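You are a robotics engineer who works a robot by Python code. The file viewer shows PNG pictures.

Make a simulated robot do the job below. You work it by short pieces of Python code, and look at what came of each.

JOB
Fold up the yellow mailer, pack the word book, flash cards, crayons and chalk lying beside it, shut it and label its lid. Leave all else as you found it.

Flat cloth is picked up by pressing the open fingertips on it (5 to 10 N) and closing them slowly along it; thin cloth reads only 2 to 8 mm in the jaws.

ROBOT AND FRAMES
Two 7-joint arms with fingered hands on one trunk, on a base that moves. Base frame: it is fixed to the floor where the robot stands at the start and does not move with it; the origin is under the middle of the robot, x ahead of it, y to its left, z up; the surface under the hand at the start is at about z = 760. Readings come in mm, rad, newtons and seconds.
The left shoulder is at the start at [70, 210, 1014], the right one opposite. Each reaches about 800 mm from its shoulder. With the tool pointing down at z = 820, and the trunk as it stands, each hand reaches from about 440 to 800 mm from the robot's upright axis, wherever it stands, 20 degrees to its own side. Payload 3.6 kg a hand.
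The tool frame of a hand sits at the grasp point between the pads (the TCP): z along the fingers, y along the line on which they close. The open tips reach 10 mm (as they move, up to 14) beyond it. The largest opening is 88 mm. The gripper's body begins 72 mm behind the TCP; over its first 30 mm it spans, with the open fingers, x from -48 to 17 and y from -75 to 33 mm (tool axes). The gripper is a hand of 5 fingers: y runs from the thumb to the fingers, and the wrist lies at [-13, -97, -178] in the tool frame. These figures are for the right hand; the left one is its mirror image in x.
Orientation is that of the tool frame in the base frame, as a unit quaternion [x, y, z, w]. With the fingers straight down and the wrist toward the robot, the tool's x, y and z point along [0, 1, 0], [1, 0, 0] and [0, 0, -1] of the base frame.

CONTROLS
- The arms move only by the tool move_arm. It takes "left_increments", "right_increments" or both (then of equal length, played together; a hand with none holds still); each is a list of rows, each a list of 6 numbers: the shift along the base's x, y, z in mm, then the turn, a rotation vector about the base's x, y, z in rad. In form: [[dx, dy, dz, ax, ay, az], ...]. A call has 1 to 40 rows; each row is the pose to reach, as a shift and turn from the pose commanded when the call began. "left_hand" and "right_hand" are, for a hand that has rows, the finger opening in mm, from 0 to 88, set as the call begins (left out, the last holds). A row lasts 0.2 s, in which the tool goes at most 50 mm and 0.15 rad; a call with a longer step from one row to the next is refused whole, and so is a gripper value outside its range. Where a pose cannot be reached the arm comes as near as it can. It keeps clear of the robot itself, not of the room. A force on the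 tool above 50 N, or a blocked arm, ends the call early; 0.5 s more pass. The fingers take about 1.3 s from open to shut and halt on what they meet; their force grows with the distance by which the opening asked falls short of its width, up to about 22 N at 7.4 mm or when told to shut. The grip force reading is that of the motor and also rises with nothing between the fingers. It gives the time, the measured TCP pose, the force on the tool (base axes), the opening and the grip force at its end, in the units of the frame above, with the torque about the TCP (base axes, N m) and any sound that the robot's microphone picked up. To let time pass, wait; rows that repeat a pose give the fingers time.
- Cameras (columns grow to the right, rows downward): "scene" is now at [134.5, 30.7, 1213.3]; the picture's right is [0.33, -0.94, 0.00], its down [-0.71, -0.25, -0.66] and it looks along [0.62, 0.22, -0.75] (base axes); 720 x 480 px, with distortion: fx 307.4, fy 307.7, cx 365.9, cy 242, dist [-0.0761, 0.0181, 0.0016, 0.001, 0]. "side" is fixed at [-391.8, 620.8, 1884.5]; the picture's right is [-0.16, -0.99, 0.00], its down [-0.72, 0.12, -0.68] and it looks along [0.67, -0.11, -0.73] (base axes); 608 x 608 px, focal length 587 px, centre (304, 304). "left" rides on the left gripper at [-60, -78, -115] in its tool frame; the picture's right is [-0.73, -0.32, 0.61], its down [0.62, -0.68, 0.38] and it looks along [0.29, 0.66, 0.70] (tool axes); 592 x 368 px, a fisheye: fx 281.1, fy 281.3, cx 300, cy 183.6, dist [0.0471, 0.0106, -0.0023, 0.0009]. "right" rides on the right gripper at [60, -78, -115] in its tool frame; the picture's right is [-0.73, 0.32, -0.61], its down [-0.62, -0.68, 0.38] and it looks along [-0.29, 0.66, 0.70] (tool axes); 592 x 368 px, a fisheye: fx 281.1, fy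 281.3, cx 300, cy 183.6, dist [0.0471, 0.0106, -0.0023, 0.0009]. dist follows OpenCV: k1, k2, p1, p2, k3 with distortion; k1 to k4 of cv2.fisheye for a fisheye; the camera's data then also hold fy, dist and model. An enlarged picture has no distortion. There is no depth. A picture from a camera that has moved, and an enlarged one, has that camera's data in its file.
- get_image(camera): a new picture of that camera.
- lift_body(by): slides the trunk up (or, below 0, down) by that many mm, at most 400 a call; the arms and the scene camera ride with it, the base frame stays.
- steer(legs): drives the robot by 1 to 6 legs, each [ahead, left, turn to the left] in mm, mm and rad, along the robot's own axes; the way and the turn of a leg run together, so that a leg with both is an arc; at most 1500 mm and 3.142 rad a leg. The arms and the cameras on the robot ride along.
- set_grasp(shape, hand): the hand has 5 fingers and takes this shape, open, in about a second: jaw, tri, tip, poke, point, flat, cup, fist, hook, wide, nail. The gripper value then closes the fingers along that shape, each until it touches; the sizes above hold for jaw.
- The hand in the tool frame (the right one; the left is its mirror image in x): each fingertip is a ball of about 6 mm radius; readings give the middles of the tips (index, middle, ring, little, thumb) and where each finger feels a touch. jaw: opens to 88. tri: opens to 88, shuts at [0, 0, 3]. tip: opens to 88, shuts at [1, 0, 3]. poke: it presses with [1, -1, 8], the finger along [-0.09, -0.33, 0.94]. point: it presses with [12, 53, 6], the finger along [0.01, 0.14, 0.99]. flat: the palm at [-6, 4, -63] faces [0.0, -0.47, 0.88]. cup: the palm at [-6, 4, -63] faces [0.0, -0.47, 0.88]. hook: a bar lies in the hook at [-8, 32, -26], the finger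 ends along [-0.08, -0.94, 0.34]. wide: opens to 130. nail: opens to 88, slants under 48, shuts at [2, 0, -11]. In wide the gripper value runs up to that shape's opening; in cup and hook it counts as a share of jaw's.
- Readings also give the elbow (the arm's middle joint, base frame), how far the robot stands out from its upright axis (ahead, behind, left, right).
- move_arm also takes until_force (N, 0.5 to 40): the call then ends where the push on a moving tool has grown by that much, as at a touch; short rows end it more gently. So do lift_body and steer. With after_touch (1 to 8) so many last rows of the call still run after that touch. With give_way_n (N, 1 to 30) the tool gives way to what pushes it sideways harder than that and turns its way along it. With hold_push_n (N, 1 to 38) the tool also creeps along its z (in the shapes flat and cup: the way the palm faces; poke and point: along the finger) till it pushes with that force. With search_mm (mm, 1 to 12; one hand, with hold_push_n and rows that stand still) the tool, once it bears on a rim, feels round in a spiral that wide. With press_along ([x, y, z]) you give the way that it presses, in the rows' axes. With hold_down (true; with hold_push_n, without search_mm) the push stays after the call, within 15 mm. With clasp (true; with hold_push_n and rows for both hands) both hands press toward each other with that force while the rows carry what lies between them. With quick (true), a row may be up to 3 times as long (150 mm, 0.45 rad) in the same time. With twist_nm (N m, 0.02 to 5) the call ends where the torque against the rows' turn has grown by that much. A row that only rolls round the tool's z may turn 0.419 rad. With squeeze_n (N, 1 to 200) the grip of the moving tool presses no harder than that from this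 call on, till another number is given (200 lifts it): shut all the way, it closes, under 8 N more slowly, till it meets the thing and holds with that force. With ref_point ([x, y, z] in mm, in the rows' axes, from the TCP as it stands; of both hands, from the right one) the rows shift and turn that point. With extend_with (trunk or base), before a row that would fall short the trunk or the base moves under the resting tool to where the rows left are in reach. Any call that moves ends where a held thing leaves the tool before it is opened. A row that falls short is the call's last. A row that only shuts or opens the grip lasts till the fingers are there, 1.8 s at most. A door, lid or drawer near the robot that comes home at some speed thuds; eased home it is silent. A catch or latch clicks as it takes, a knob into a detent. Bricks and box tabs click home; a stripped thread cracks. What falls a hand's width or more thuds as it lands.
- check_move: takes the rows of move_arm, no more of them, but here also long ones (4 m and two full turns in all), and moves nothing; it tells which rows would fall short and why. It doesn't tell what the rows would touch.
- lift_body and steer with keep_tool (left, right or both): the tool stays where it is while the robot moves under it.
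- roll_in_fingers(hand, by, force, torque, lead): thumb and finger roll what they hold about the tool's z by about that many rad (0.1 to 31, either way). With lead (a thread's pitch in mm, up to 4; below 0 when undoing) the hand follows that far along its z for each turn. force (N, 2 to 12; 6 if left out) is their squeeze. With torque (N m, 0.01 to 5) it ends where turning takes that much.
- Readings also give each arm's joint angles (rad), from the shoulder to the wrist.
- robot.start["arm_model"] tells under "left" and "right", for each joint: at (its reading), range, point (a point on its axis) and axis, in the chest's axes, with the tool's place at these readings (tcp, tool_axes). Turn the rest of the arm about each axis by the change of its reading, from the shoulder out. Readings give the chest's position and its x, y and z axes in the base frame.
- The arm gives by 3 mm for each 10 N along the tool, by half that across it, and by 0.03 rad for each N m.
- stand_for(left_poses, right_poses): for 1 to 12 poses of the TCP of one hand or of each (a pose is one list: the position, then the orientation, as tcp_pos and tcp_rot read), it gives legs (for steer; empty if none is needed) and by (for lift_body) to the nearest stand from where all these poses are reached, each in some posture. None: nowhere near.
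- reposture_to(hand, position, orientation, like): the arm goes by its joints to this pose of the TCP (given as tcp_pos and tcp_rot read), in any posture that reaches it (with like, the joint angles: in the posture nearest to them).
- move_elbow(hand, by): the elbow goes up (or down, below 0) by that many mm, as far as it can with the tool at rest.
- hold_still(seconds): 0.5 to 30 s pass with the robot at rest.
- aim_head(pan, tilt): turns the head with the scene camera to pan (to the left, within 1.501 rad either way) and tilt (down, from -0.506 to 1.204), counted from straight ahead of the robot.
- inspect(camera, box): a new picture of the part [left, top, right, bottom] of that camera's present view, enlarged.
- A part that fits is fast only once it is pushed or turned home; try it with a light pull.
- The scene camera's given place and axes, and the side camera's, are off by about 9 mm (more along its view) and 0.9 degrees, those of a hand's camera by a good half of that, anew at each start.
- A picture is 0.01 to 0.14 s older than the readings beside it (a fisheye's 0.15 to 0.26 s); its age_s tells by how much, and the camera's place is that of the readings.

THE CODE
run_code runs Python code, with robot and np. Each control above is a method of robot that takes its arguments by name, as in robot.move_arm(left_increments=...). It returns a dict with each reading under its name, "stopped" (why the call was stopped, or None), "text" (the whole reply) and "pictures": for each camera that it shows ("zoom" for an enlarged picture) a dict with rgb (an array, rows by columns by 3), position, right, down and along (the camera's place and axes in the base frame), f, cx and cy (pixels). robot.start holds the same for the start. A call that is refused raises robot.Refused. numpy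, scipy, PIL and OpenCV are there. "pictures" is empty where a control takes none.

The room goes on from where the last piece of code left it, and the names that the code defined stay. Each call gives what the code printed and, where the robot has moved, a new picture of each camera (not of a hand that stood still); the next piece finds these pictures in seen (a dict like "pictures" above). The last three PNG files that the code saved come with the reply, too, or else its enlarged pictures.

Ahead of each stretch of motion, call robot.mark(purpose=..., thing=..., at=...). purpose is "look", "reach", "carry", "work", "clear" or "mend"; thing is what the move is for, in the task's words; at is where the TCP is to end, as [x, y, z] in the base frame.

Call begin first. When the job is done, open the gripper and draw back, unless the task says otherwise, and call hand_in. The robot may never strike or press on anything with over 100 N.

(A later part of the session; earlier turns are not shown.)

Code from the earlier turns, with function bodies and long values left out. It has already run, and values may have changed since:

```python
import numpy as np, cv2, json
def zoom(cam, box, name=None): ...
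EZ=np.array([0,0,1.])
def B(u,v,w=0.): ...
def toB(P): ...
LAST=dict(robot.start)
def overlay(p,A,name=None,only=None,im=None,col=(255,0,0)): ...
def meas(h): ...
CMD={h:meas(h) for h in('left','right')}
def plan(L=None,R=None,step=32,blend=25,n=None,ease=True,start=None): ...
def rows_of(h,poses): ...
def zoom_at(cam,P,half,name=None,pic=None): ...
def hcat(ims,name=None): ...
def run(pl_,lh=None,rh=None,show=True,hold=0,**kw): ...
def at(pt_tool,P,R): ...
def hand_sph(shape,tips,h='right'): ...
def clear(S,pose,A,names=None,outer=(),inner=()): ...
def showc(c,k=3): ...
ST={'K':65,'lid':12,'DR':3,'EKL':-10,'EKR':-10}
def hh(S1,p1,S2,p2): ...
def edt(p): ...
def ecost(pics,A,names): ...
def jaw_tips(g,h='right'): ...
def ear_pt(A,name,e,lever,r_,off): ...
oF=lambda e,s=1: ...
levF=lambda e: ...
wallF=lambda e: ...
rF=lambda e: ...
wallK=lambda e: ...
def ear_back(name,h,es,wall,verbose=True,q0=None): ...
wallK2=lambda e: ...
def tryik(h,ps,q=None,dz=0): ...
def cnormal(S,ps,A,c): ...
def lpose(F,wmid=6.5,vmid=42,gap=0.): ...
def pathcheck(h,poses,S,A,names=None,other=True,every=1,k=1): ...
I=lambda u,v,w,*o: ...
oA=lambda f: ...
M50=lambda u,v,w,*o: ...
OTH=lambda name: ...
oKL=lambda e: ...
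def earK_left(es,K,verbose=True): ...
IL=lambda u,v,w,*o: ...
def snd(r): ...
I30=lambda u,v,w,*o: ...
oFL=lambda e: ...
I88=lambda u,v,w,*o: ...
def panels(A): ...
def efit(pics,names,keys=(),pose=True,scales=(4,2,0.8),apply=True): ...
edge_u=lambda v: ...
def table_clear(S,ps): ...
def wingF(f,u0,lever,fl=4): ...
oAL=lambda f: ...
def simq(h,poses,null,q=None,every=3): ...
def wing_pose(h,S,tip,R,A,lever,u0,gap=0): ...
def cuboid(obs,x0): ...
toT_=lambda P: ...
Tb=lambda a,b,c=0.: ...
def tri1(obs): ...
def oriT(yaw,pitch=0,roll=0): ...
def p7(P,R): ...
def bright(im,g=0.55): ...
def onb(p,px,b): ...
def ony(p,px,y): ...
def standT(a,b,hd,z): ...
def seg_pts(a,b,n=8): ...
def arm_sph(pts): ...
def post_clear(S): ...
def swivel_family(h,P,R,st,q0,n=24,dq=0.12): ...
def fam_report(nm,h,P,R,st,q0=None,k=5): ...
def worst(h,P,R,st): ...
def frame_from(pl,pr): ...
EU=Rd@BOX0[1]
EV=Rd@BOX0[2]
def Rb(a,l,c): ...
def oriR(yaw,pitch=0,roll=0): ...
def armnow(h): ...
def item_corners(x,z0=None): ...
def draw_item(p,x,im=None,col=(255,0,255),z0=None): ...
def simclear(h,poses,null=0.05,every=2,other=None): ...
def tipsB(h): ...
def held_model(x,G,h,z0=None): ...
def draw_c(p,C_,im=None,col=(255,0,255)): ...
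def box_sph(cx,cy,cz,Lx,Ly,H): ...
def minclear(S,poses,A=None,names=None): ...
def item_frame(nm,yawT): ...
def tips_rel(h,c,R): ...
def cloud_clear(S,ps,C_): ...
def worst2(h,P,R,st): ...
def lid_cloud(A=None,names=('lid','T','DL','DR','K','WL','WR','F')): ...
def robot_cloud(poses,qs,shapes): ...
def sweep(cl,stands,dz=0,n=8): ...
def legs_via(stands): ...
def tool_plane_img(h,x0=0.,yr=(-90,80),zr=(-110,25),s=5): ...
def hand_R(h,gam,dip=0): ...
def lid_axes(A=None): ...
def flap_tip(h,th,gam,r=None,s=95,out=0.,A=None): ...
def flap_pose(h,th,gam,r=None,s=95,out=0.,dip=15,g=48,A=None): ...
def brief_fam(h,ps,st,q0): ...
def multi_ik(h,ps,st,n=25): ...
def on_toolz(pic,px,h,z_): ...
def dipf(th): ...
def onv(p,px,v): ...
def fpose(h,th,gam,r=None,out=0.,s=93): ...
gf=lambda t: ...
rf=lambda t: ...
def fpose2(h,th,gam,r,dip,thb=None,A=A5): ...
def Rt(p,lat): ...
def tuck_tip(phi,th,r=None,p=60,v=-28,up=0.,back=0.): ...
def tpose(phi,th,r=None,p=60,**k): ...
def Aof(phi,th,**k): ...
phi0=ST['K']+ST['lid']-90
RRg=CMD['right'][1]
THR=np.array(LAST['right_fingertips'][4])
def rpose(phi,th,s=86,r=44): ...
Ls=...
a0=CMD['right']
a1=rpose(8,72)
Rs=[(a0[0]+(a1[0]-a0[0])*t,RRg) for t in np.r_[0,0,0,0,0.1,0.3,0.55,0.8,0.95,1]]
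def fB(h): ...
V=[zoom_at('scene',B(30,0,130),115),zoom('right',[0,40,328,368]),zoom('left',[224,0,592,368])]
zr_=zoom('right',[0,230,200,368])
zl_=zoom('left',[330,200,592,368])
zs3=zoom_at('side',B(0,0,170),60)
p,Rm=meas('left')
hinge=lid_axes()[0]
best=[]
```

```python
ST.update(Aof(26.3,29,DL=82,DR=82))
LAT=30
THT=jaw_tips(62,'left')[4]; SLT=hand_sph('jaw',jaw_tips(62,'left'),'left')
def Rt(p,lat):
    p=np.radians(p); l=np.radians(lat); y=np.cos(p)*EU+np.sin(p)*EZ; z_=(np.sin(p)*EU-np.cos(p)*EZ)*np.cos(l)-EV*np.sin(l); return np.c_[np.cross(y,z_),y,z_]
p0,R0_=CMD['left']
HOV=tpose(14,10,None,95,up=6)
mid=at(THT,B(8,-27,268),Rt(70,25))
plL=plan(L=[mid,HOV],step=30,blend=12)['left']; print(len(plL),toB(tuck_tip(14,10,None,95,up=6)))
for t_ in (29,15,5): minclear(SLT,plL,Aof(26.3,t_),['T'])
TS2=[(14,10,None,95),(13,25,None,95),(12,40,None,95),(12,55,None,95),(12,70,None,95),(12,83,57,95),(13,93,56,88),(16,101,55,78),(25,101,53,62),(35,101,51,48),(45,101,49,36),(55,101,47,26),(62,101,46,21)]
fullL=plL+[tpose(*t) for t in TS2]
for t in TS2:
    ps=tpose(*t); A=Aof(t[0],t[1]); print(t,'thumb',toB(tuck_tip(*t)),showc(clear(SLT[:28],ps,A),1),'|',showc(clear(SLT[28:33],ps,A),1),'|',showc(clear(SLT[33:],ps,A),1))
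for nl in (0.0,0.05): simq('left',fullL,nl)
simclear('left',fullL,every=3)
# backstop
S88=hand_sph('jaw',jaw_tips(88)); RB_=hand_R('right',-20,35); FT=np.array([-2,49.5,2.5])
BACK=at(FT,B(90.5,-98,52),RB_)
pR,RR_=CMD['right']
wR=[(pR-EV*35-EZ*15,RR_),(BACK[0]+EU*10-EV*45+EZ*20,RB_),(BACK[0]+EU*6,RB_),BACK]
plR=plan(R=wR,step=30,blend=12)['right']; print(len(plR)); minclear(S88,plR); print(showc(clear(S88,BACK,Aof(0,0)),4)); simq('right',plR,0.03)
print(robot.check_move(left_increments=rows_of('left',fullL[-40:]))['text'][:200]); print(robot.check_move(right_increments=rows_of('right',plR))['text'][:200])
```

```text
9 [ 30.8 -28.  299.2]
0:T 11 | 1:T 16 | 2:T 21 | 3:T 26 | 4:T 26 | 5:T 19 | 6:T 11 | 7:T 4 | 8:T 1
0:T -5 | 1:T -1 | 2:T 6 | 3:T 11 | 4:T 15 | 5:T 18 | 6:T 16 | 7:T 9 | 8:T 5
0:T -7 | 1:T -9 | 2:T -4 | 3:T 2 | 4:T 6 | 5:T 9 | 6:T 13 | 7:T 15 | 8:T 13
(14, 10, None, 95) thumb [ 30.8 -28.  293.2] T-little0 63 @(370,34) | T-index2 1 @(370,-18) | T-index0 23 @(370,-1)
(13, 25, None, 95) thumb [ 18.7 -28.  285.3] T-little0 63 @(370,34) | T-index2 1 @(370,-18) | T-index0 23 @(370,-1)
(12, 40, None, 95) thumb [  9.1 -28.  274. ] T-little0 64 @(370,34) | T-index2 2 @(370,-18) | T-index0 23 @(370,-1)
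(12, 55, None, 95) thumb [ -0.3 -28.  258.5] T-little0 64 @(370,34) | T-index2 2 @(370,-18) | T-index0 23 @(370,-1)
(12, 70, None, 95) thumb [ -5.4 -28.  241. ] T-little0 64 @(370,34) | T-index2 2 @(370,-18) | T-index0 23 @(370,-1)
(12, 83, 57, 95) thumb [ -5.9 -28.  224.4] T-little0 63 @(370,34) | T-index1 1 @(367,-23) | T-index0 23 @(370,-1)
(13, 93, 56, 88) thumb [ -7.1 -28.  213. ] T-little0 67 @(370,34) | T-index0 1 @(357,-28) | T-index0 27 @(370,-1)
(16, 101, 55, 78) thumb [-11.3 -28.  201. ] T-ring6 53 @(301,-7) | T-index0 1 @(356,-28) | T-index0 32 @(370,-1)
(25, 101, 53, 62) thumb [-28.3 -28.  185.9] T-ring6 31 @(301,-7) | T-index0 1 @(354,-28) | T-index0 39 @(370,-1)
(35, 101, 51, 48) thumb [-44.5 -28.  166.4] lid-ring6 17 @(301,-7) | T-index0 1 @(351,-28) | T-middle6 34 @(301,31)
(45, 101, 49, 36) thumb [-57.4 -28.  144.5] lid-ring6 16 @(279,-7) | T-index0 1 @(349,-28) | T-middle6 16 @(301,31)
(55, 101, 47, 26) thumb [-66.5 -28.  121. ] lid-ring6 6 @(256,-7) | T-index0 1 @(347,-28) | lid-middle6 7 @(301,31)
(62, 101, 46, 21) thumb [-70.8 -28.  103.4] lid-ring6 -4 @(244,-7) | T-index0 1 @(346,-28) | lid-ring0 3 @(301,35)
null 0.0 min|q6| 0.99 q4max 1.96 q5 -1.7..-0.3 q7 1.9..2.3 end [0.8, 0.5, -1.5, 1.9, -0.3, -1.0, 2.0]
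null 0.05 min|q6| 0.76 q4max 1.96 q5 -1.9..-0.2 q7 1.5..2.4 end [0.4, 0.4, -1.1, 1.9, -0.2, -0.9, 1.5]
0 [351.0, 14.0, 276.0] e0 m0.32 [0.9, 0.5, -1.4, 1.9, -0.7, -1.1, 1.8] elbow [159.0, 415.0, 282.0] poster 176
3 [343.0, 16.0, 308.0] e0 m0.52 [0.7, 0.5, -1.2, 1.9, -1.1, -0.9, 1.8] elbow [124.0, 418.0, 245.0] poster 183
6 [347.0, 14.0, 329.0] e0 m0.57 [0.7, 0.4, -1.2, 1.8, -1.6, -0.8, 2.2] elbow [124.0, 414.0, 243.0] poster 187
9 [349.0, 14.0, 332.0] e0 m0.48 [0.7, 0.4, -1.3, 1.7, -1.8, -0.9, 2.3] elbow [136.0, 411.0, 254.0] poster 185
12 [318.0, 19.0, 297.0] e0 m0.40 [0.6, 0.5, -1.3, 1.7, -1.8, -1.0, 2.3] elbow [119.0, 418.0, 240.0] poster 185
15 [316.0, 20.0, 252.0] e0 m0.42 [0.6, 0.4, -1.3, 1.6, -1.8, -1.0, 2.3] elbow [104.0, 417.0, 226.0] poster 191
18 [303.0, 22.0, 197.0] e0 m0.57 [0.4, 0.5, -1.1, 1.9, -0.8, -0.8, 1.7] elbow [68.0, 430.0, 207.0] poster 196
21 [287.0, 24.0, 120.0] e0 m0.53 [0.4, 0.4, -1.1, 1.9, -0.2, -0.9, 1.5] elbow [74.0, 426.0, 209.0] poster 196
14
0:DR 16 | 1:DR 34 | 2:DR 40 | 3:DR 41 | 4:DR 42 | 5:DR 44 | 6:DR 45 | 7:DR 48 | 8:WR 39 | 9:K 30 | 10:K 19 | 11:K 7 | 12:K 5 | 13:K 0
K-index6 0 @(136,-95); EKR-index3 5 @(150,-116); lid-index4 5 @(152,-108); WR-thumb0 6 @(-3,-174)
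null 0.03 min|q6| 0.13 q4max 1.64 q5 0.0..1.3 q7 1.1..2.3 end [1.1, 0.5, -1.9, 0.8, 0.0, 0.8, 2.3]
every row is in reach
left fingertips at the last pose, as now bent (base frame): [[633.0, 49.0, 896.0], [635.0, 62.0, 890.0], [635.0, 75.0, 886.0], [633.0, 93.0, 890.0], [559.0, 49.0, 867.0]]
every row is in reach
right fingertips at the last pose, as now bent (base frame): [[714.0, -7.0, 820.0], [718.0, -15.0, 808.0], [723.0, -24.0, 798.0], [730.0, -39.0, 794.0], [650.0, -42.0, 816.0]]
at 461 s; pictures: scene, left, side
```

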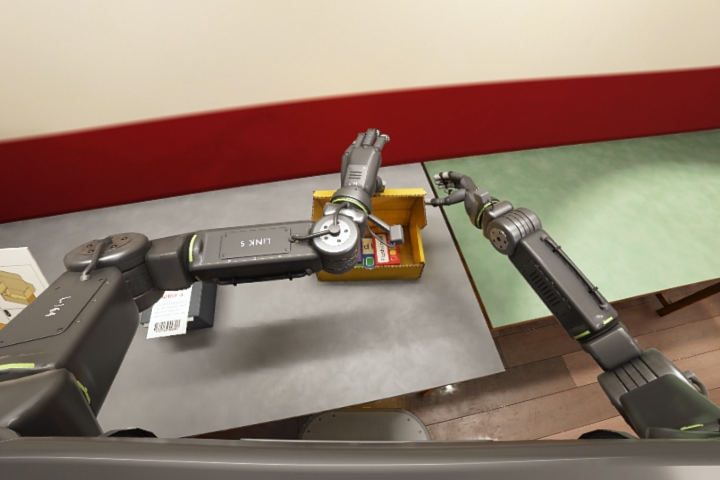

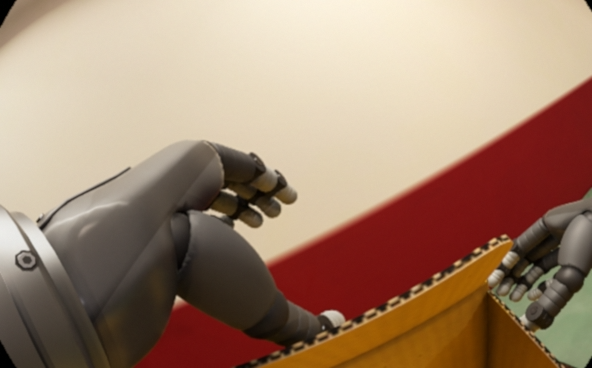

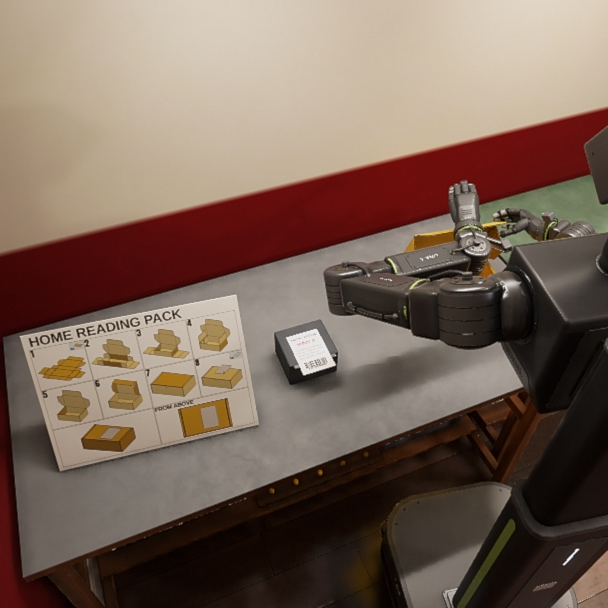

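```python
wR=[(pR-EV*35-EZ*15,RR_),(BACK[0]+EU*12-EV*45+EZ*20,RB_),(BACK[0]+EU*5,RB_)]
pl_=plan(L=[mid,HOV],R=wR,step=30,blend=12)
robot.mark(purpose='mend',thing="mailer's tuck flap",at=[float(x) for x in HOV[0]])
r=run(pl_,lh=62,rh=88,hold=2)
print(toB(tipsB('left')[4]),LAST['left_fingertips'][4],fB('left'),fB('right')); print(toB(tipsB('right')))
V=[zoom_at('scene',B(30,0,130),115),zoom('right',[0,40,328,368]),zoom('left',[270,46,592,368]),zoom_at('side',B(0,0,170),70)]
best=sorted((ecost(V,Aof(ph,t),['lid','T']),ph,t) for ph in np.arange(0,34,2.) for t in np.arange(0,40,4.)); print(best[:3])
ST.update(Aof(*best[0][1:])); efit(V,['K','F','WL','WR','lid','T','DL','DR'],keys=('lid','T','DL','DR'),pose=True); print('phi',ST['K']+ST['lid']-90)
hcat([overlay(v_,ST) for v_ in V[:3]],'c3_t4.png')
```

```text
t=464.5 stop=None
 left B[ 22.3 -25.6 338.8] F[-0.6  1.3  0. ] gap 63.5 gf 0.1 q[1.03, 0.49, -1.64, 1.72, -1.5, -1.19, 2.25]
 right B[  48.6 -113.8   51.1] F[ 0.   0.1 -0.1] gap 88.8 gf 0.1 q[1.2, 0.47, -2.16, 0.77, 0.39, 0.8, 2.11]
 {'left_mean force': [-0.19, -0.14, 0.0], 'right_mean force': [-0.02, 0.14, -0.08]}
   left off target [-3.8  1.6  2.6] rot 0.005
   right off target [-0.6  2.  -4. ] rot 0.004
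[ 28.5 -26.9 300.9] [0.2, -38.3, 3.2] [-0.2 -0.1  0. ] [-0.   0.1 -0.1]
[[  93.6  -92.8   53.8]
 [  96.5  -98.9   41.5]
 [ 101.3 -108.6   31.3]
 [ 106.  -129.4   30.9]
 [   2.1 -130.2   50.3]]
[(np.float64(1.7397674263497127), np.float64(14.0), np.float64(8.0)), (np.float64(1.8865177074916737), np.float64(12.0), np.float64(16.0)), (np.float64(1.9217480724595382), np.float64(16.0), np.float64(4.0))]
efit {'du': 0.17, 'dv': 0.73, 'dth': 0.4, 'lid': 18.66, 'T': 8.53, 'DL': 82.29, 'DR': 81.85} inliers 434/1232
phi 13.912370502698764
at 465 s; pictures: scene, right, left, side, c3_t4.png
```

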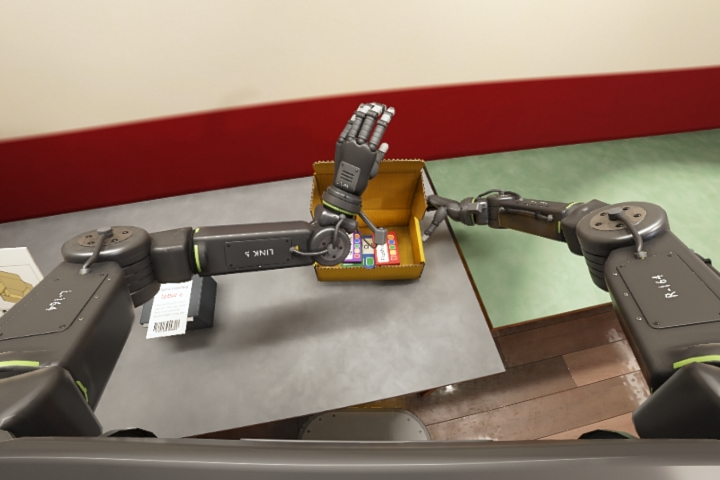

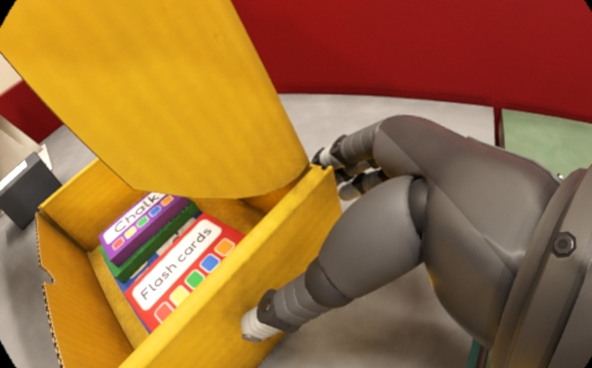

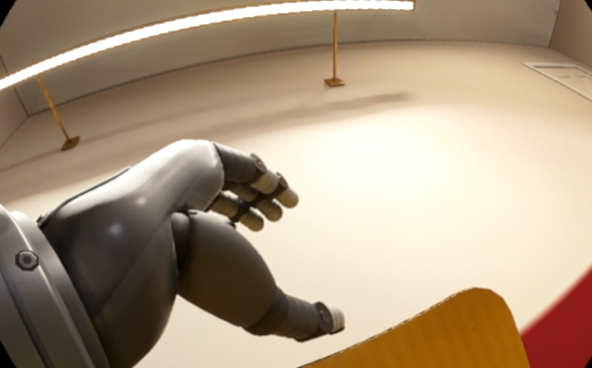

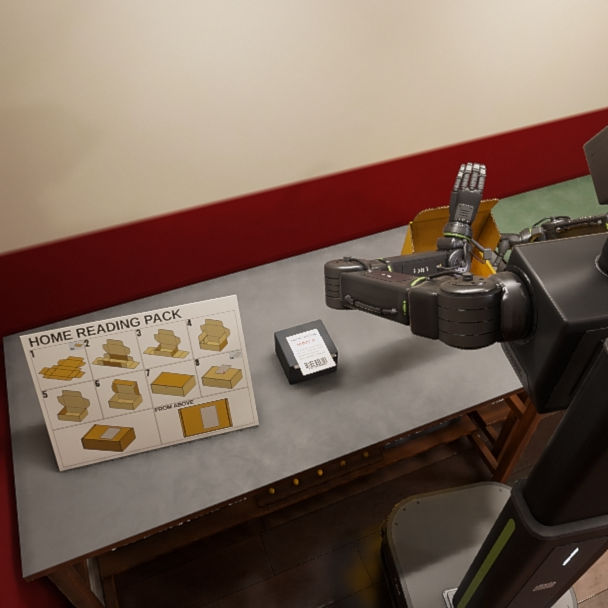

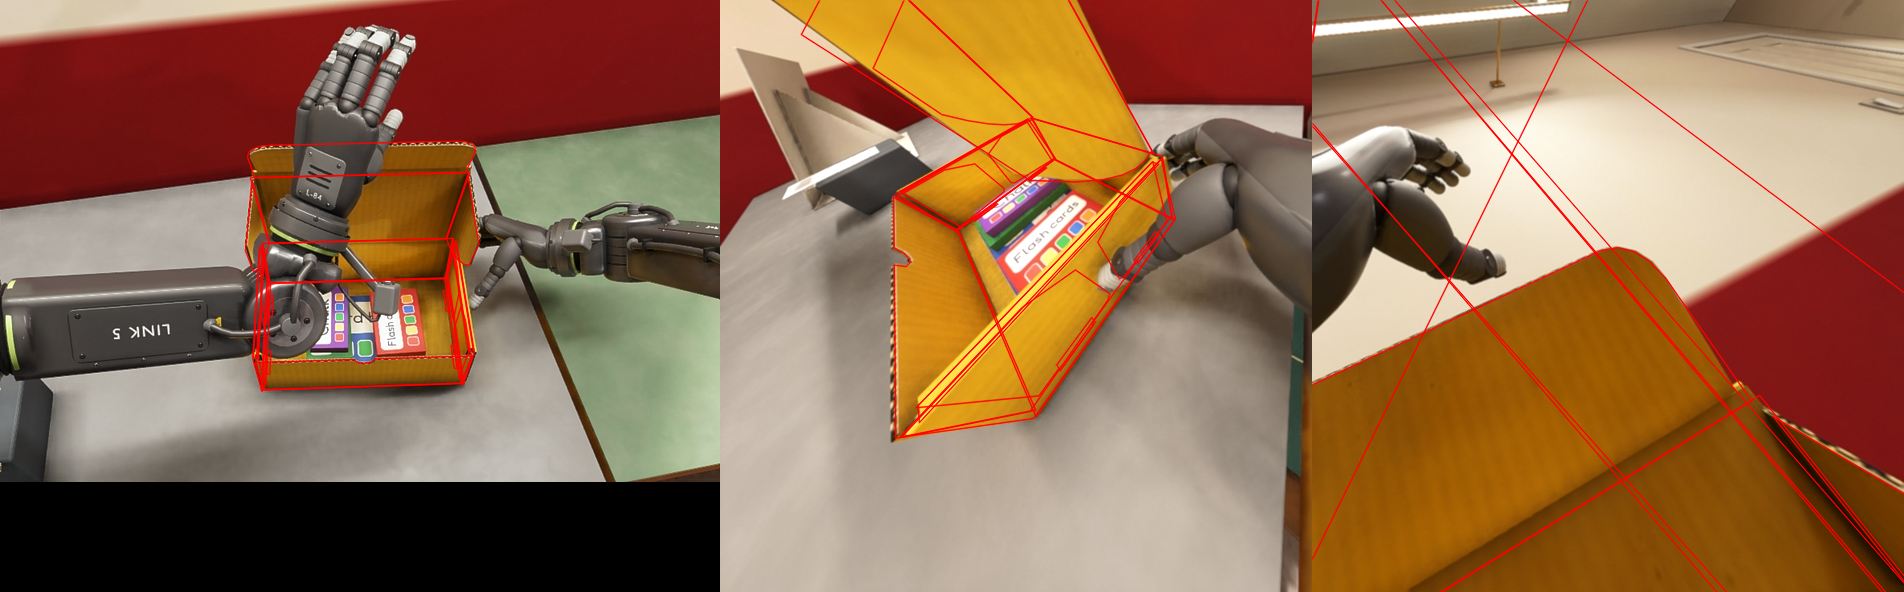

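```python
THT=np.array([0.2,-40.,2.5]); CMD['left']=(meas('left')[0],CMD['left'][1]); CMD['right']=(meas('right')[0],CMD['right'][1])
Ls=[tpose(14,9,None,97,up=3,back=-1),tpose(14,14,None,99,back=-2),tpose(13.5,23,None,101,back=-2),tpose(13,33,None,102,back=-2),tpose(12.5,43,None,102,back=-2),tpose(12,53,None,102,back=-2),tpose(12,61,None,102,back=-2),tpose(12,66,None,102,back=-2)]
a0=CMD['right']; Rs=[(a0[0]-EU*min(4,1.5*(i+1)),a0[1]) for i in range(len(Ls))]
print(robot.check_move(left_increments=rows_of('left',Ls))['text'][:120])
robot.mark(purpose='work',thing="mailer's tuck flap",at=[float(x) for x in Ls[-1][0]])
r=run({'left':Ls,'right':Rs},hold=2)
def lid_state(phr,thr,extra=(),pose=False):
    global V
    V=[zoom_at('scene',B(20,0,120),110),zoom('right',[0,0,330,330]),zoom('left',[270,46,592,368]),zoom_at('side',B(0,0,150),70)]
    best=sorted((round(ecost(V,Aof(ph,t),['lid','T','DL','DR']),2),ph,t) for ph in np.arange(*phr,2.) for t in np.arange(*thr,4.)); print(best[:3])
    ST.update(Aof(*best[0][1:])); efit(V,['K','F','WL','WR','lid','T','DL','DR'],keys=('lid','T','DL','DR')+tuple(extra),pose=pose); print('phi %.1f T %.1f'%(ST['K']+ST['lid']-90,ST['T']))
    p,Rm=meas('left'); print('thumb',toB(tipsB('left')[4]),LAST['left_fingertips'][4],'F',fB('left'),fB('right'),'touch',[None if t is None else toB(p+Rm@np.array(t)).tolist() for t in r.get('left_touch',[])])
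lid_state((4,34),(30,90))
hcat([overlay(v_,ST) for v_ in V[:3]],'c3_t5.png')
```

```text
every row is in reach
left fingertips at the last pose, as now bent (base frame): [[611.0, 47.0, 1084.0], [616.0, 59.0, 
t=467.1 stop=None
 left B[-18.5 -26.5 285.8] F[-2.1 -0.   3.8] gap 79.4 gf 0.0 q[0.74, 0.44, -1.48, 1.61, -1.9, -1.2, 2.32]
 right B[  42.1 -114.7   53.2] F[ 0.1 -0.   0. ] gap 88.8 gf 0.1 q[1.2, 0.49, -2.16, 0.81, 0.39, 0.78, 2.1]
 {'left_mean force': [-2.15, 0.84, 4.27], 'left_touch': [None, None, None, None, [-0.1, -48.8, -0.9]], 'right_mean force': [-0.06, -0.12, 0.03]}
   left off target [-0.2  0.4 -0. ] rot 0.005
   right off target [-1.6  0.1  2.1] rot 0.006
[(np.float64(1.52), np.float64(10.0), np.float64(62.0)), (np.float64(1.71), np.float64(10.0), np.float64(66.0)), (np.float64(1.74), np.float64(10.0), np.float64(58.0))]
efit {'lid': 14.45, 'T': 63.0, 'DL': 82.32, 'DR': 81.61} inliers 431/1232
phi 9.7 T 63.0
thumb [ -9.4 -28.  244.2] [-1.3, -42.6, 0.8] F [-2.1  1.   4.3] [-0.1 -0.1  0. ] touch [None, None, None, None, [-8.969730918956106, -26.064343854109044, 237.90965214511868]]
at 468 s; pictures: scene, right, left, side, c3_t5.png
```

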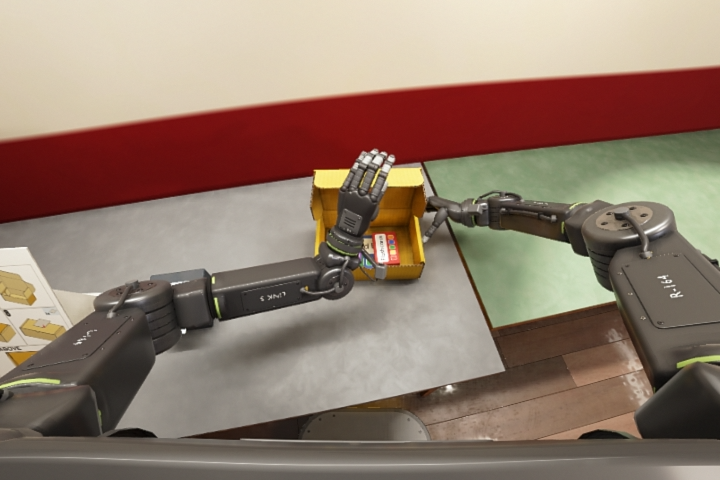

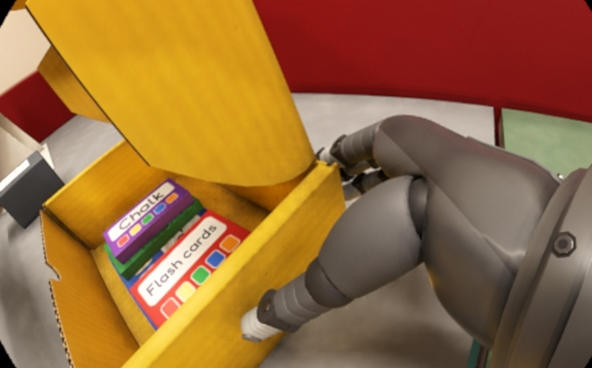

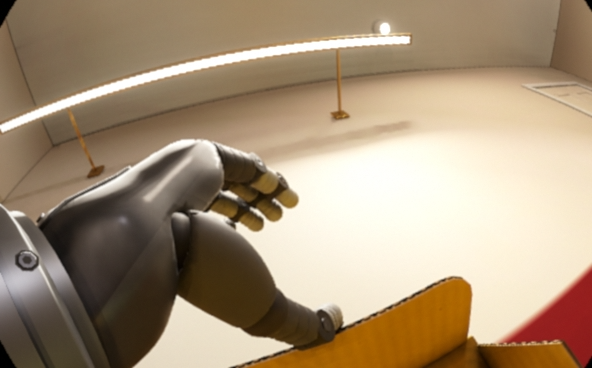

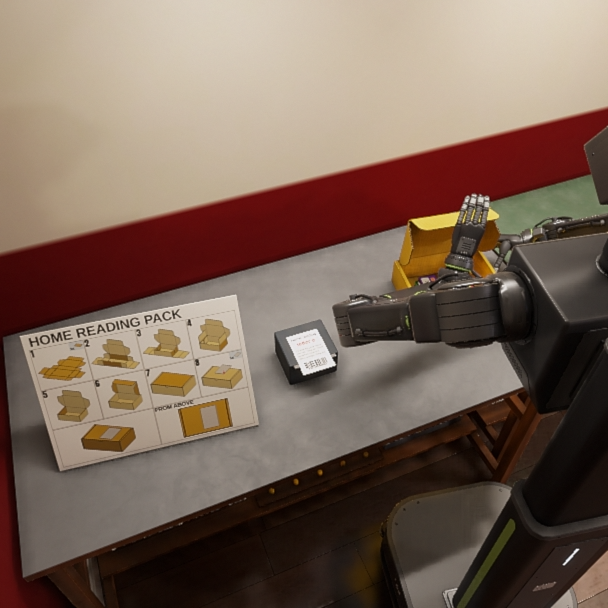

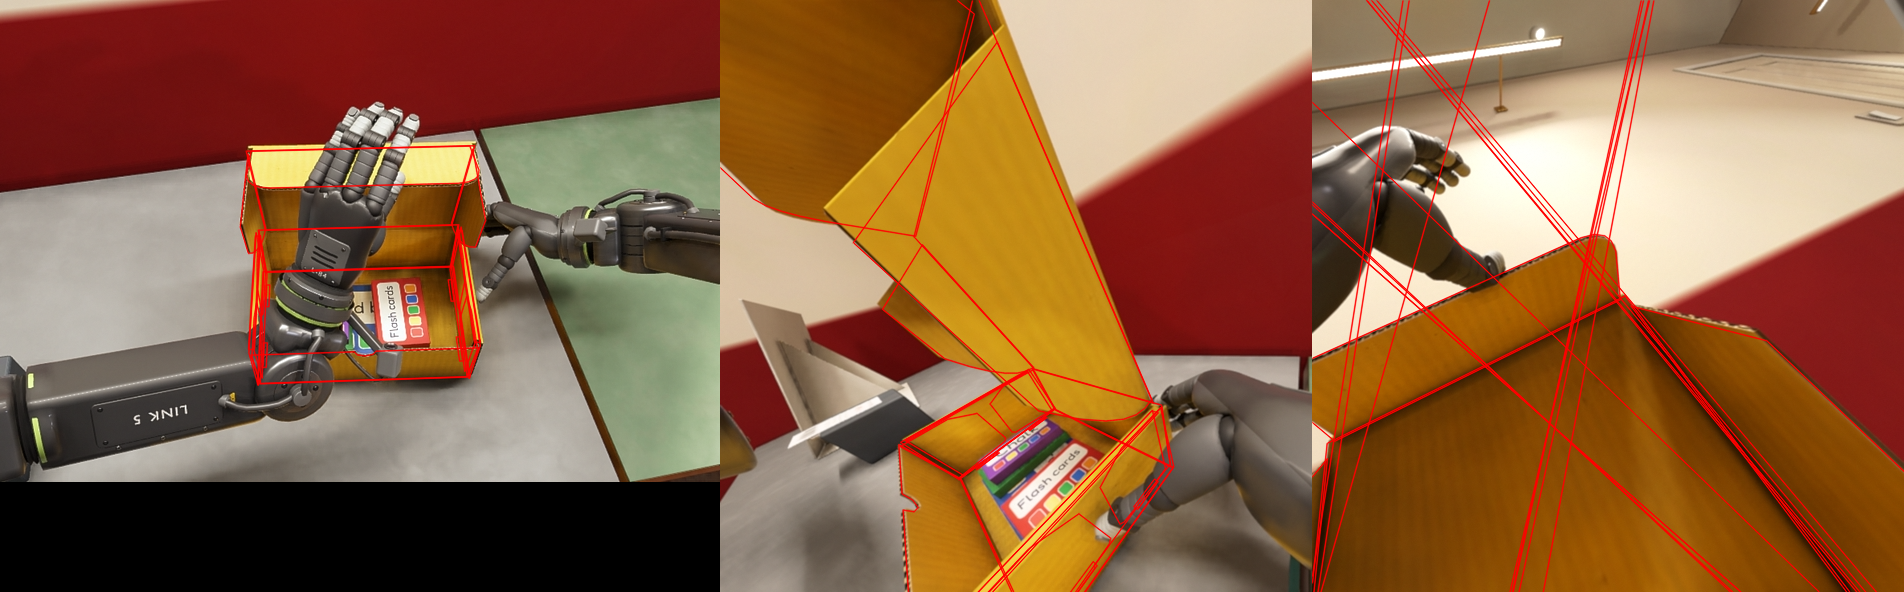

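```python
THT=np.array([-0.8,-42.,1.2]); CMD['left']=(meas('left')[0]-0.15*np.array(LAST['left_mean force']),CMD['left'][1])
sq=[(11,72,68.5,101),(13,79,67.5,100),(15,86,66.5,96),(17,91,65.5,90),(20,95,64.5,83),(23,97,63.5,76),(27,98,62.5,69),(31,98,61.5,62)]
print([toB(tuck_tip(*s_)).tolist() for s_ in sq[:3]])
Ls=[tpose(*s_) for s_ in sq]
r=run({'left':Ls},hold=2)
lid_state((16,44),(70,118))
hcat([overlay(v_,ST) for v_ in V[:3]],'c3_t6.png')
```

```text
[[-12.780287884367203, -27.999999999999964, 238.18105196388854], [-18.67085339324427, -27.99999999999997, 226.4498419463573], [-22.863084676005887, -27.99999999999997, 214.705131520059]]
t=472.9 stop=None
 left B[-26.8 -27.5 207.7] F[-0.6  0.8  1.7] gap 64.0 gf 0.2 q[0.56, 0.5, -1.35, 1.89, -1.21, -0.95, 2.01]
 right B[  42.4 -114.9   53.1] F[-0.  -0.1 -0.1] gap 88.8 gf 0.1 q[1.2, 0.49, -2.16, 0.81, 0.39, 0.78, 2.1]
 {'left_mean force': [-0.47, -0.17, 1.4], 'left_touch': [None, None, [23.9, 33.1, 1.1], None, None], 'right_mean force': [0.11, 0.12, 0.0]}
   left off target [ 1.4 -0.8 -0.4] rot 0.007
[(np.float64(2.3), np.float64(16.0), np.float64(90.0)), (np.float64(2.31), np.float64(16.0), np.float64(86.0)), (np.float64(2.32), np.float64(16.0), np.float64(94.0))]
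efit {'lid': 16.36, 'T': 66.12, 'DL': 83.54, 'DR': 81.91} inliers 473/1232
phi 11.6 T 66.1
thumb [-42.8 -28.5 172.6] [0.1, -38.5, 2.4] F [-0.5 -0.1  1.4] [0.1 0.1 0. ] touch [None, None, [0.02626444011946419, -7.471903281418901, 231.07805780974434], None, None]
at 473 s; pictures: scene, left, side, c3_t6.png
```

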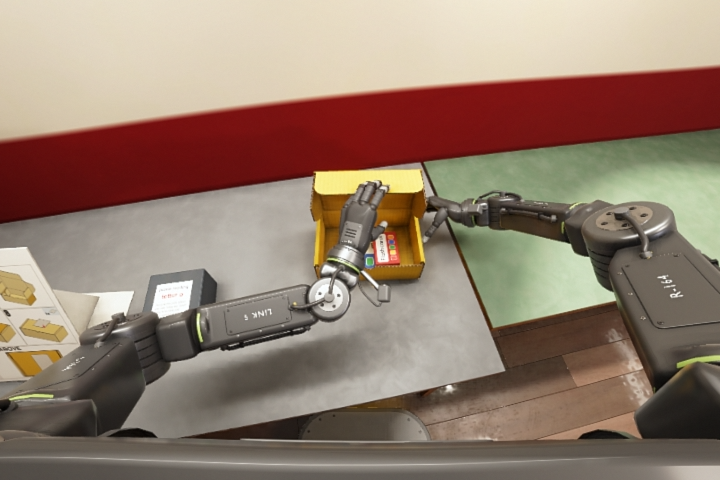

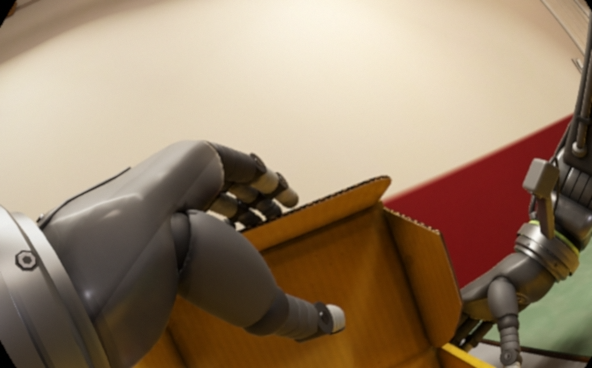

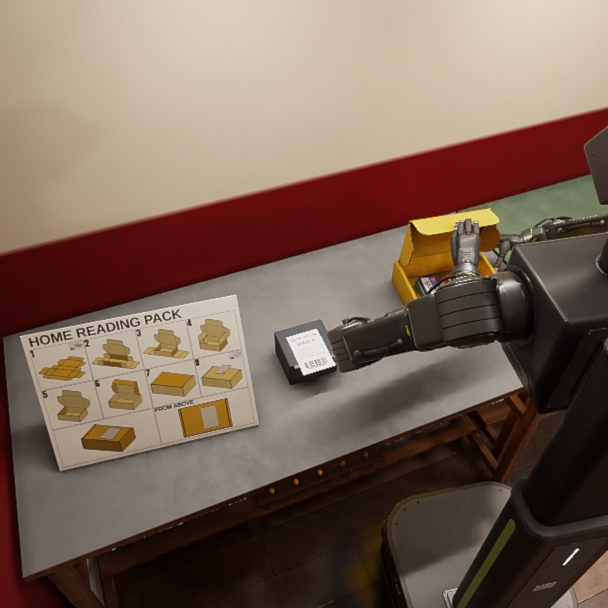

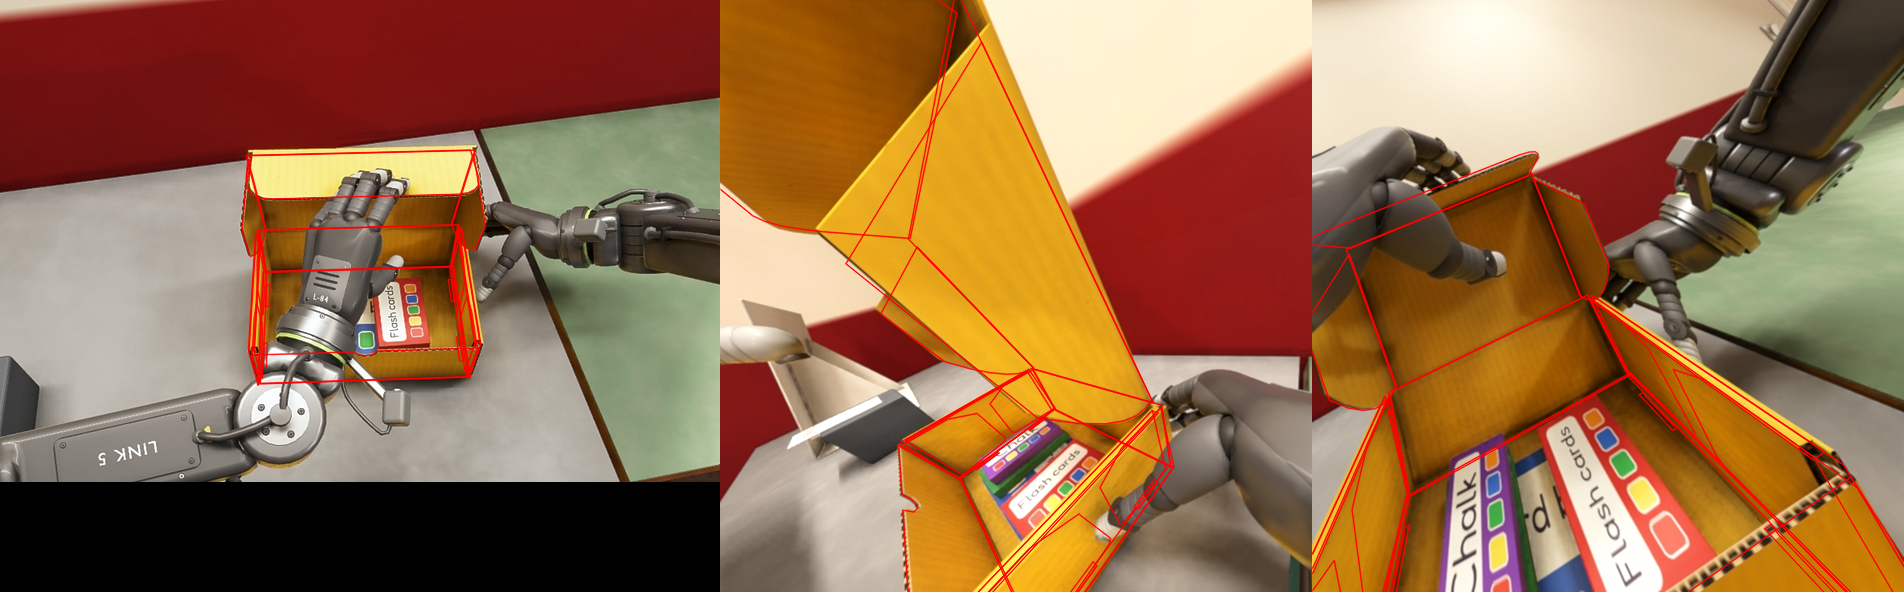

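```python
LAT=25; GT=62; THT=np.array([0.,-38.,2.6]); SLT=hand_sph('jaw',[[-4.8,37.5,2.8],[9,37.5,3.2],[23.2,37.8,0],[36,39,-11.5],[0,-38,2.6]],'left')
p0,R0_=CMD['left']
HOV=tpose(12,26,50,18)
wL=[(p0+EZ*60-EU*6,Rt(52,28)),at(THT,B(-28,-28,282),Rt(35,26)),HOV]
plL=plan(L=wL,step=32,blend=16)['left']; print(len(plL),toB(tuck_tip(12,26,50,18)))
for t_ in (45,35): minclear(SLT,plL,Aof(12,t_),['T','lid'])
TS3=[(12,40,50,14),(12,55,49.5,6),(12,70,49,-4),(12,85,48.5,-14),(13,97,48,-22),(20,98,48,-18),(35,98,48,-3),(50,99,48,12),(60,100,48,22),(68,100,48,30)]
for t in TS3:
    ps=tpose(*t); A=Aof(t[0],t[1],DL=86,DR=86); print(t,'thumb',toB(tuck_tip(*t)),showc(clear(SLT[:28],ps,A),1),'|',showc(clear(SLT[28:33],ps,A),1),'|',showc(clear(SLT[33:],ps,A),1))
fullL=plL+plan(L=[tpose(*t) for t in TS3],start={'left':HOV},step=30,blend=0)['left']
simclear('left',fullL,every=3,null=0.02); print(len(fullL))
print(robot.check_move(left_increments=rows_of('left',fullL[-40:]))['text'][:200])
SRn=hand_sph('jaw',LAST['right_fingertips']); print([hh(SLT,ps,SRn,meas('right')) for ps in fullL[::4]])
```

```text
9 [ 27.5 -28.  265.5]
0:T -6 | 1:T 14 | 2:T 33 | 3:T 27 | 4:T 23 | 5:T 15 | 6:T 10 | 7:T 15 | 8:T 17
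0:T 3 | 1:T 4 | 2:T 22 | 3:T 35 | 4:T 26 | 5:T 12 | 6:T -2 | 7:T 5 | 8:T 9
(12, 40, 50, 14) thumb [ 17.4 -28.  258.4] T-ring6 57 @(301,-6) | T-index0 1 @(351,-28) | T-index0 33 @(370,-5)
(12, 55, 49.5, 6) thumb [  9.3 -28.  248. ] T-ring6 37 @(301,-6) | T-index0 1 @(351,-28) | T-index0 41 @(370,-5)
(12, 70, 49, -4) thumb [  4.3 -28.  236.1] lid-ring6 21 @(298,-6) | T-index0 1 @(350,-28) | T-middle6 42 @(301,28)
(12, 85, 48.5, -14) thumb [  2.5 -28.  223.4] lid-ring6 10 @(274,-6) | T-index0 1 @(349,-28) | T-middle6 21 @(301,28)
(13, 97, 48, -22) thumb [  1.1 -28.  211.9] lid-ring6 2 @(255,-6) | T-index0 1 @(349,-28) | lid-middle6 10 @(301,28)
(20, 98, 48, -18) thumb [-14.7 -28.  200.1] lid-ring6 -0 @(251,-6) | T-index0 1 @(349,-28) | lid-middle6 10 @(301,28)
(35, 98, 48, -3) thumb [-43.9 -28.  170.6] lid-ring6 -0 @(251,-6) | T-index0 1 @(348,-28) | lid-ring0 10 @(301,31)
(50, 99, 48, 12) thumb [-63.7 -28.  134. ] lid-ring6 0 @(250,-6) | T-index0 1 @(348,-28) | lid-ring0 9 @(301,31)
(60, 100, 48, 22) thumb [-71.1 -28.  107.3] lid-ring6 0 @(249,-6) | T-index0 1 @(348,-28) | lid-ring0 9 @(301,31)
(68, 100, 48, 30) thumb [-74.1 -28.   85.5] lid-ring6 0 @(249,-6) | T-index0 1 @(348,-28) | lid-ring0 9 @(301,31)
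0 [294.0, 24.0, 226.0] e0 m0.47 [0.5, 0.5, -1.3, 2.0, -1.1, -0.9, 1.9] elbow [98.0, 440.0, 230.0] poster 177
3 [308.0, 22.0, 290.0] e0 m0.29 [0.7, 0.5, -1.1, 2.2, -0.4, -1.1, 1.4] elbow [128.0, 419.0, 247.0] poster 182
6 [359.0, 14.0, 293.0] e0 m0.19 [0.8, 0.4, -1.0, 2.0, 0.1, -1.2, 1.3] elbow [166.0, 390.0, 281.0] poster 195
9 [381.0, 10.0, 276.0] e0 m0.20 [1.0, 0.4, -1.0, 1.8, 0.3, -1.2, 1.3] elbow [185.0, 385.0, 310.0] poster 196
12 [368.0, 12.0, 250.0] e0 m0.19 [1.1, 0.4, -1.2, 1.7, 0.6, -1.2, 1.4] elbow [201.0, 390.0, 341.0] poster 193
15 [363.0, 13.0, 219.0] e0 m0.25 [1.2, 0.4, -1.3, 1.5, 1.0, -1.2, 1.4] elbow [215.0, 380.0, 375.0] poster 209
18 [339.0, 17.0, 188.0] e0 m0.35 [1.3, 0.4, -1.5, 1.6, 1.0, -1.1, 1.5] elbow [215.0, 391.0, 382.0] poster 203
21 [312.0, 21.0, 165.0] e0 m0.36 [1.2, 0.5, -1.6, 1.9, 0.5, -1.1, 1.8] elbow [203.0, 412.0, 358.0] poster 179
24 [292.0, 24.0, 135.0] e0 m0.29 [1.0, 0.5, -1.6, 1.9, -0.1, -1.1, 1.9] elbow [174.0, 420.0, 304.0] poster 169
27 [283.0, 26.0, 112.0] e0 m0.32 [0.7, 0.5, -1.5, 1.9, -0.5, -1.1, 1.9] elbow [135.0, 424.0, 256.0] poster 175
28 [282.0, 26.0, 108.0] e0 m0.34 [0.7, 0.5, -1.5, 1.9, -0.5, -1.1, 1.9] elbow [125.0, 425.0, 246.0] poster 178
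29
every row is in reach
left fingertips at the last pose, as now bent (base frame): [[626.0, 48.0, 887.0], [629.0, 61.0, 881.0], [629.0, 75.0, 880.0], [627.0, 91.0, 884.0], [562.0, 47.0, 847.0]]
['153 thumb0/camera', '176 thumb0/camera', '176 thumb0/camera', '164 thumb0/camera', '136 index6/index3', '128 index6/index5', '122 index6/thumb0', '110 index6/thumb0']
at 473 s; pictures: scene, side
```

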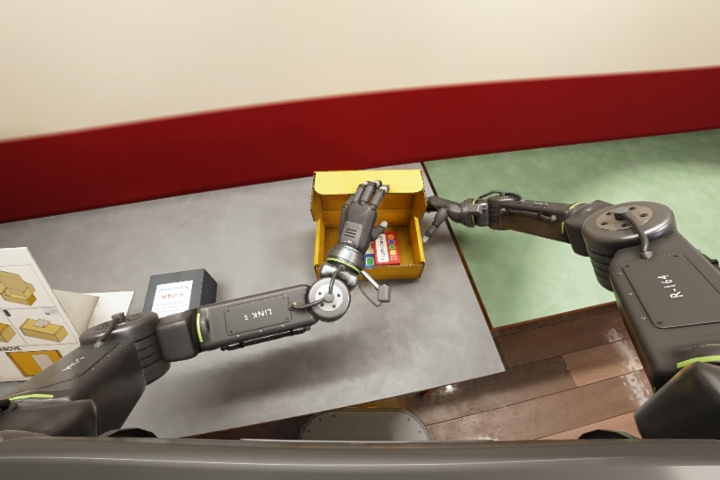

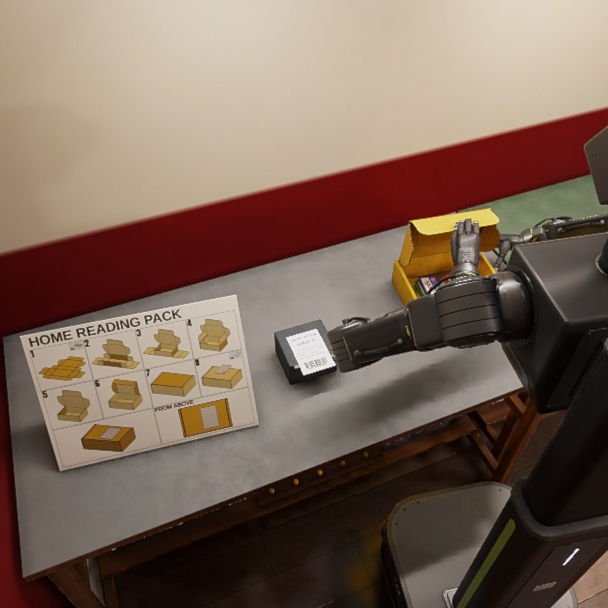

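```python
print(ST); print(LAT,GT,THT,SLT); print(HOV); print(TS3)
print(meas('left'),CMD['left'])
```

```text
{'K': 85.24942486510889, 'lid': 16.35697826996987, 'DR': 81.90584695445015, 'EKL': 90, 'EKR': 90, 'DL': 83.54210363227521, 'F': 86.64394066882994, 'EFR': 90, 'EFL': 90, 'WR': 90, 'SR': 90, 'IR': 90, 'tilt': 0, 'WL': 90, 'SL': 90, 'IL': 90, 'T': 66.11659411862706}
25 62 [  0.  -38.    2.6] [[  -5.    29.   -53.     8.5]
 [  -5.    35.8  -44.5    8.1]
 [  -4.9   40.4  -35.7    7.7]
 [  -4.9   42.9  -26.6    7.2]
 [  -4.9   43.2  -17.1    6.8]
 [  -4.8   41.4   -7.3    6.4]
 [  -4.8   37.5    2.8    6. ]
 [   9.    31.   -53.     8.5]
 [   9.    40.   -44.5    8.1]
 [   9.    45.8  -35.7    7.7]
 [   9.    48.5  -26.5    7.2]
 [   9.    48.   -17.     6.8]
 [   9.    44.3   -7.1    6.4]
 [   9.    37.5    3.2    6. ]
 [  23.    29.   -55.     8.5]
 [  23.    36.6  -46.8    8.1]
 [  23.1   41.8  -38.2    7.7]
 [  23.1   44.4  -29.3    7.2]
 [  23.1   44.7  -19.9    6.8]
 [  23.2   42.5  -10.1    6.4]
 [  23.2   37.8    0.     6. ]
 [  35.    22.   -61.     8.5]
 [  35.2   27.5  -53.7    8.1]
 [  35.3   31.9  -46.     7.7]
 [  35.5   35.3  -37.9    7.2]
 [  35.7   37.6  -29.5    6.8]
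 [  35.8   38.8  -20.7    6.4]
 [  36.    39.   -11.5    6. ]
 [  -0.   -38.     2.6    6.8]
 [  -0.   -38.2   -8.     7.3]
 [  -0.   -38.5  -18.6    7.9]
 [  -0.   -38.8  -29.1    8.4]
 [  -0.   -39.   -39.7    9. ]
 [  -0.   -35.7  -52.4   12. ]
 [  -0.   -31.9  -67.2   14. ]
 [  -0.   -28.   -82.    16. ]
 [  -2.    20.   -60.    13. ]
 [  -0.8    5.5  -70.    14.2]
 [   0.5   -9.   -80.    15.5]
 [   1.8  -23.5  -90.    16.8]
 [   3.   -38.  -100.    18. ]
 [  14.    20.   -60.    13. ]
 [  13.8    5.5  -70.    14.2]
 [  13.5   -9.   -80.    15.5]
 [  13.2  -23.5  -90.    16.8]
 [  13.   -38.  -100.    18. ]
 [  33.    20.   -60.    13. ]
 [  31.2    5.5  -70.    14.2]
 [  29.5   -9.   -80.    15.5]
 [  27.8  -23.5  -90.    16.8]
 [  26.   -38.  -100.    18. ]
 [  13.   -56.  -123.    35. ]
 [  13.   -72.  -145.    38. ]
 [  13.   -97.  -178.    48. ]
 [ -64.   -86.  -124.    20. ]
 [ -35.   -80.  -135.    12. ]]
(array([ 696.5,   61.6, 1041.7]), array([[ 0. ,  0.9,  0.3],
       [ 0.9,  0.1, -0.4],
       [-0.4,  0.3, -0.9]]))
[(12, 40, 50, 14), (12, 55, 49.5, 6), (12, 70, 49, -4), (12, 85, 48.5, -14), (13, 97, 48, -22), (20, 98, 48, -18), (35, 98, 48, -3), (50, 99, 48, 12), (60, 100, 48, 22), (68, 100, 48, 30)]
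(array([607.2,  53.1, 969.9]), array([[ 0.4,  0.5,  0.8],
       [ 0.9,  0. , -0.4],
       [-0.2,  0.9, -0.4]])) (array([605.7,  53.8, 970.3]), array([[ 0.4,  0.5,  0.8],
       [ 0.9,  0. , -0.4],
       [-0.2,  0.9, -0.4]]))
at 473 s; pictures: none, as the robot has not moved
```

```python
from PIL import Image
ps=[robot.get_image(camera=c)['pictures'][c] for c in ('scene','left','right')]
Image.fromarray(ps[0]['rgb']).save('c4_scene0.png'); Image.fromarray(np.hstack([ps[1]['rgb'],ps[2]['rgb']])).save('c4_hands0.png')
z=zoom_at('side',B(0,0,150),70); Image.fromarray(z['rgb']).save('c4_side0.png')
print([ (np.round(toB(p),1).tolist()) for p,_ in plL['left']] if isinstance(plL,dict) else plL)
```

```text
[(array([604.1,  53.6, 986.7]), array([[ 0.3,  0.5,  0.8],
       [ 0.9,  0. , -0.4],
       [-0.3,  0.9, -0.4]])), (array([ 601.2,   53.4, 1016.3]), array([[ 0.3,  0.6,  0.8],
       [ 0.9,  0.1, -0.4],
       [-0.3,  0.8, -0.5]])), (array([ 606.4,   53.8, 1037.3]), array([[ 0.3,  0.7,  0.7],
       [ 0.9,  0.1, -0.4],
       [-0.3,  0.8, -0.6]])), (array([ 618.7,   54.8, 1050.2]), array([[ 0.2,  0.7,  0.6],
       [ 0.9,  0.1, -0.4],
       [-0.3,  0.7, -0.7]])), (array([ 631.1,   55.9, 1062.9]), array([[ 0.2,  0.8,  0.6],
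       [ 0.9,  0.1, -0.4],
       [-0.4,  0.6, -0.7]])), (array([ 648.8,   57.4, 1062.3]), array([[ 0.1,  0.9,  0.5],
       [ 0.9,  0.1, -0.4],
       [-0.4,  0.5, -0.8]])), (array([ 669.8,   59.3, 1053.2]), array([[ 0.1,  0.9,  0.4],
       [ 0.9,  0.1, -0.4],
       [-0.4,  0.4, -0.8]])), (array([ 687.7,   60.9, 1045.5]), array([[ 0.1,  0.9,  0.4],
       [ 0.9,  0.1, -0.4],
       [-0.4,  0.3, -0.8]])), (array([ 696.5,   61.6, 1041.7]), array([[ 0. ,  0.9,  0.3],
       [ 0.9,  0.1, -0.4],
       [-0.4,  0.3, -0.9]]))]
at 473 s; pictures: c4_scene0.png, c4_hands0.png, c4_side0.png
```

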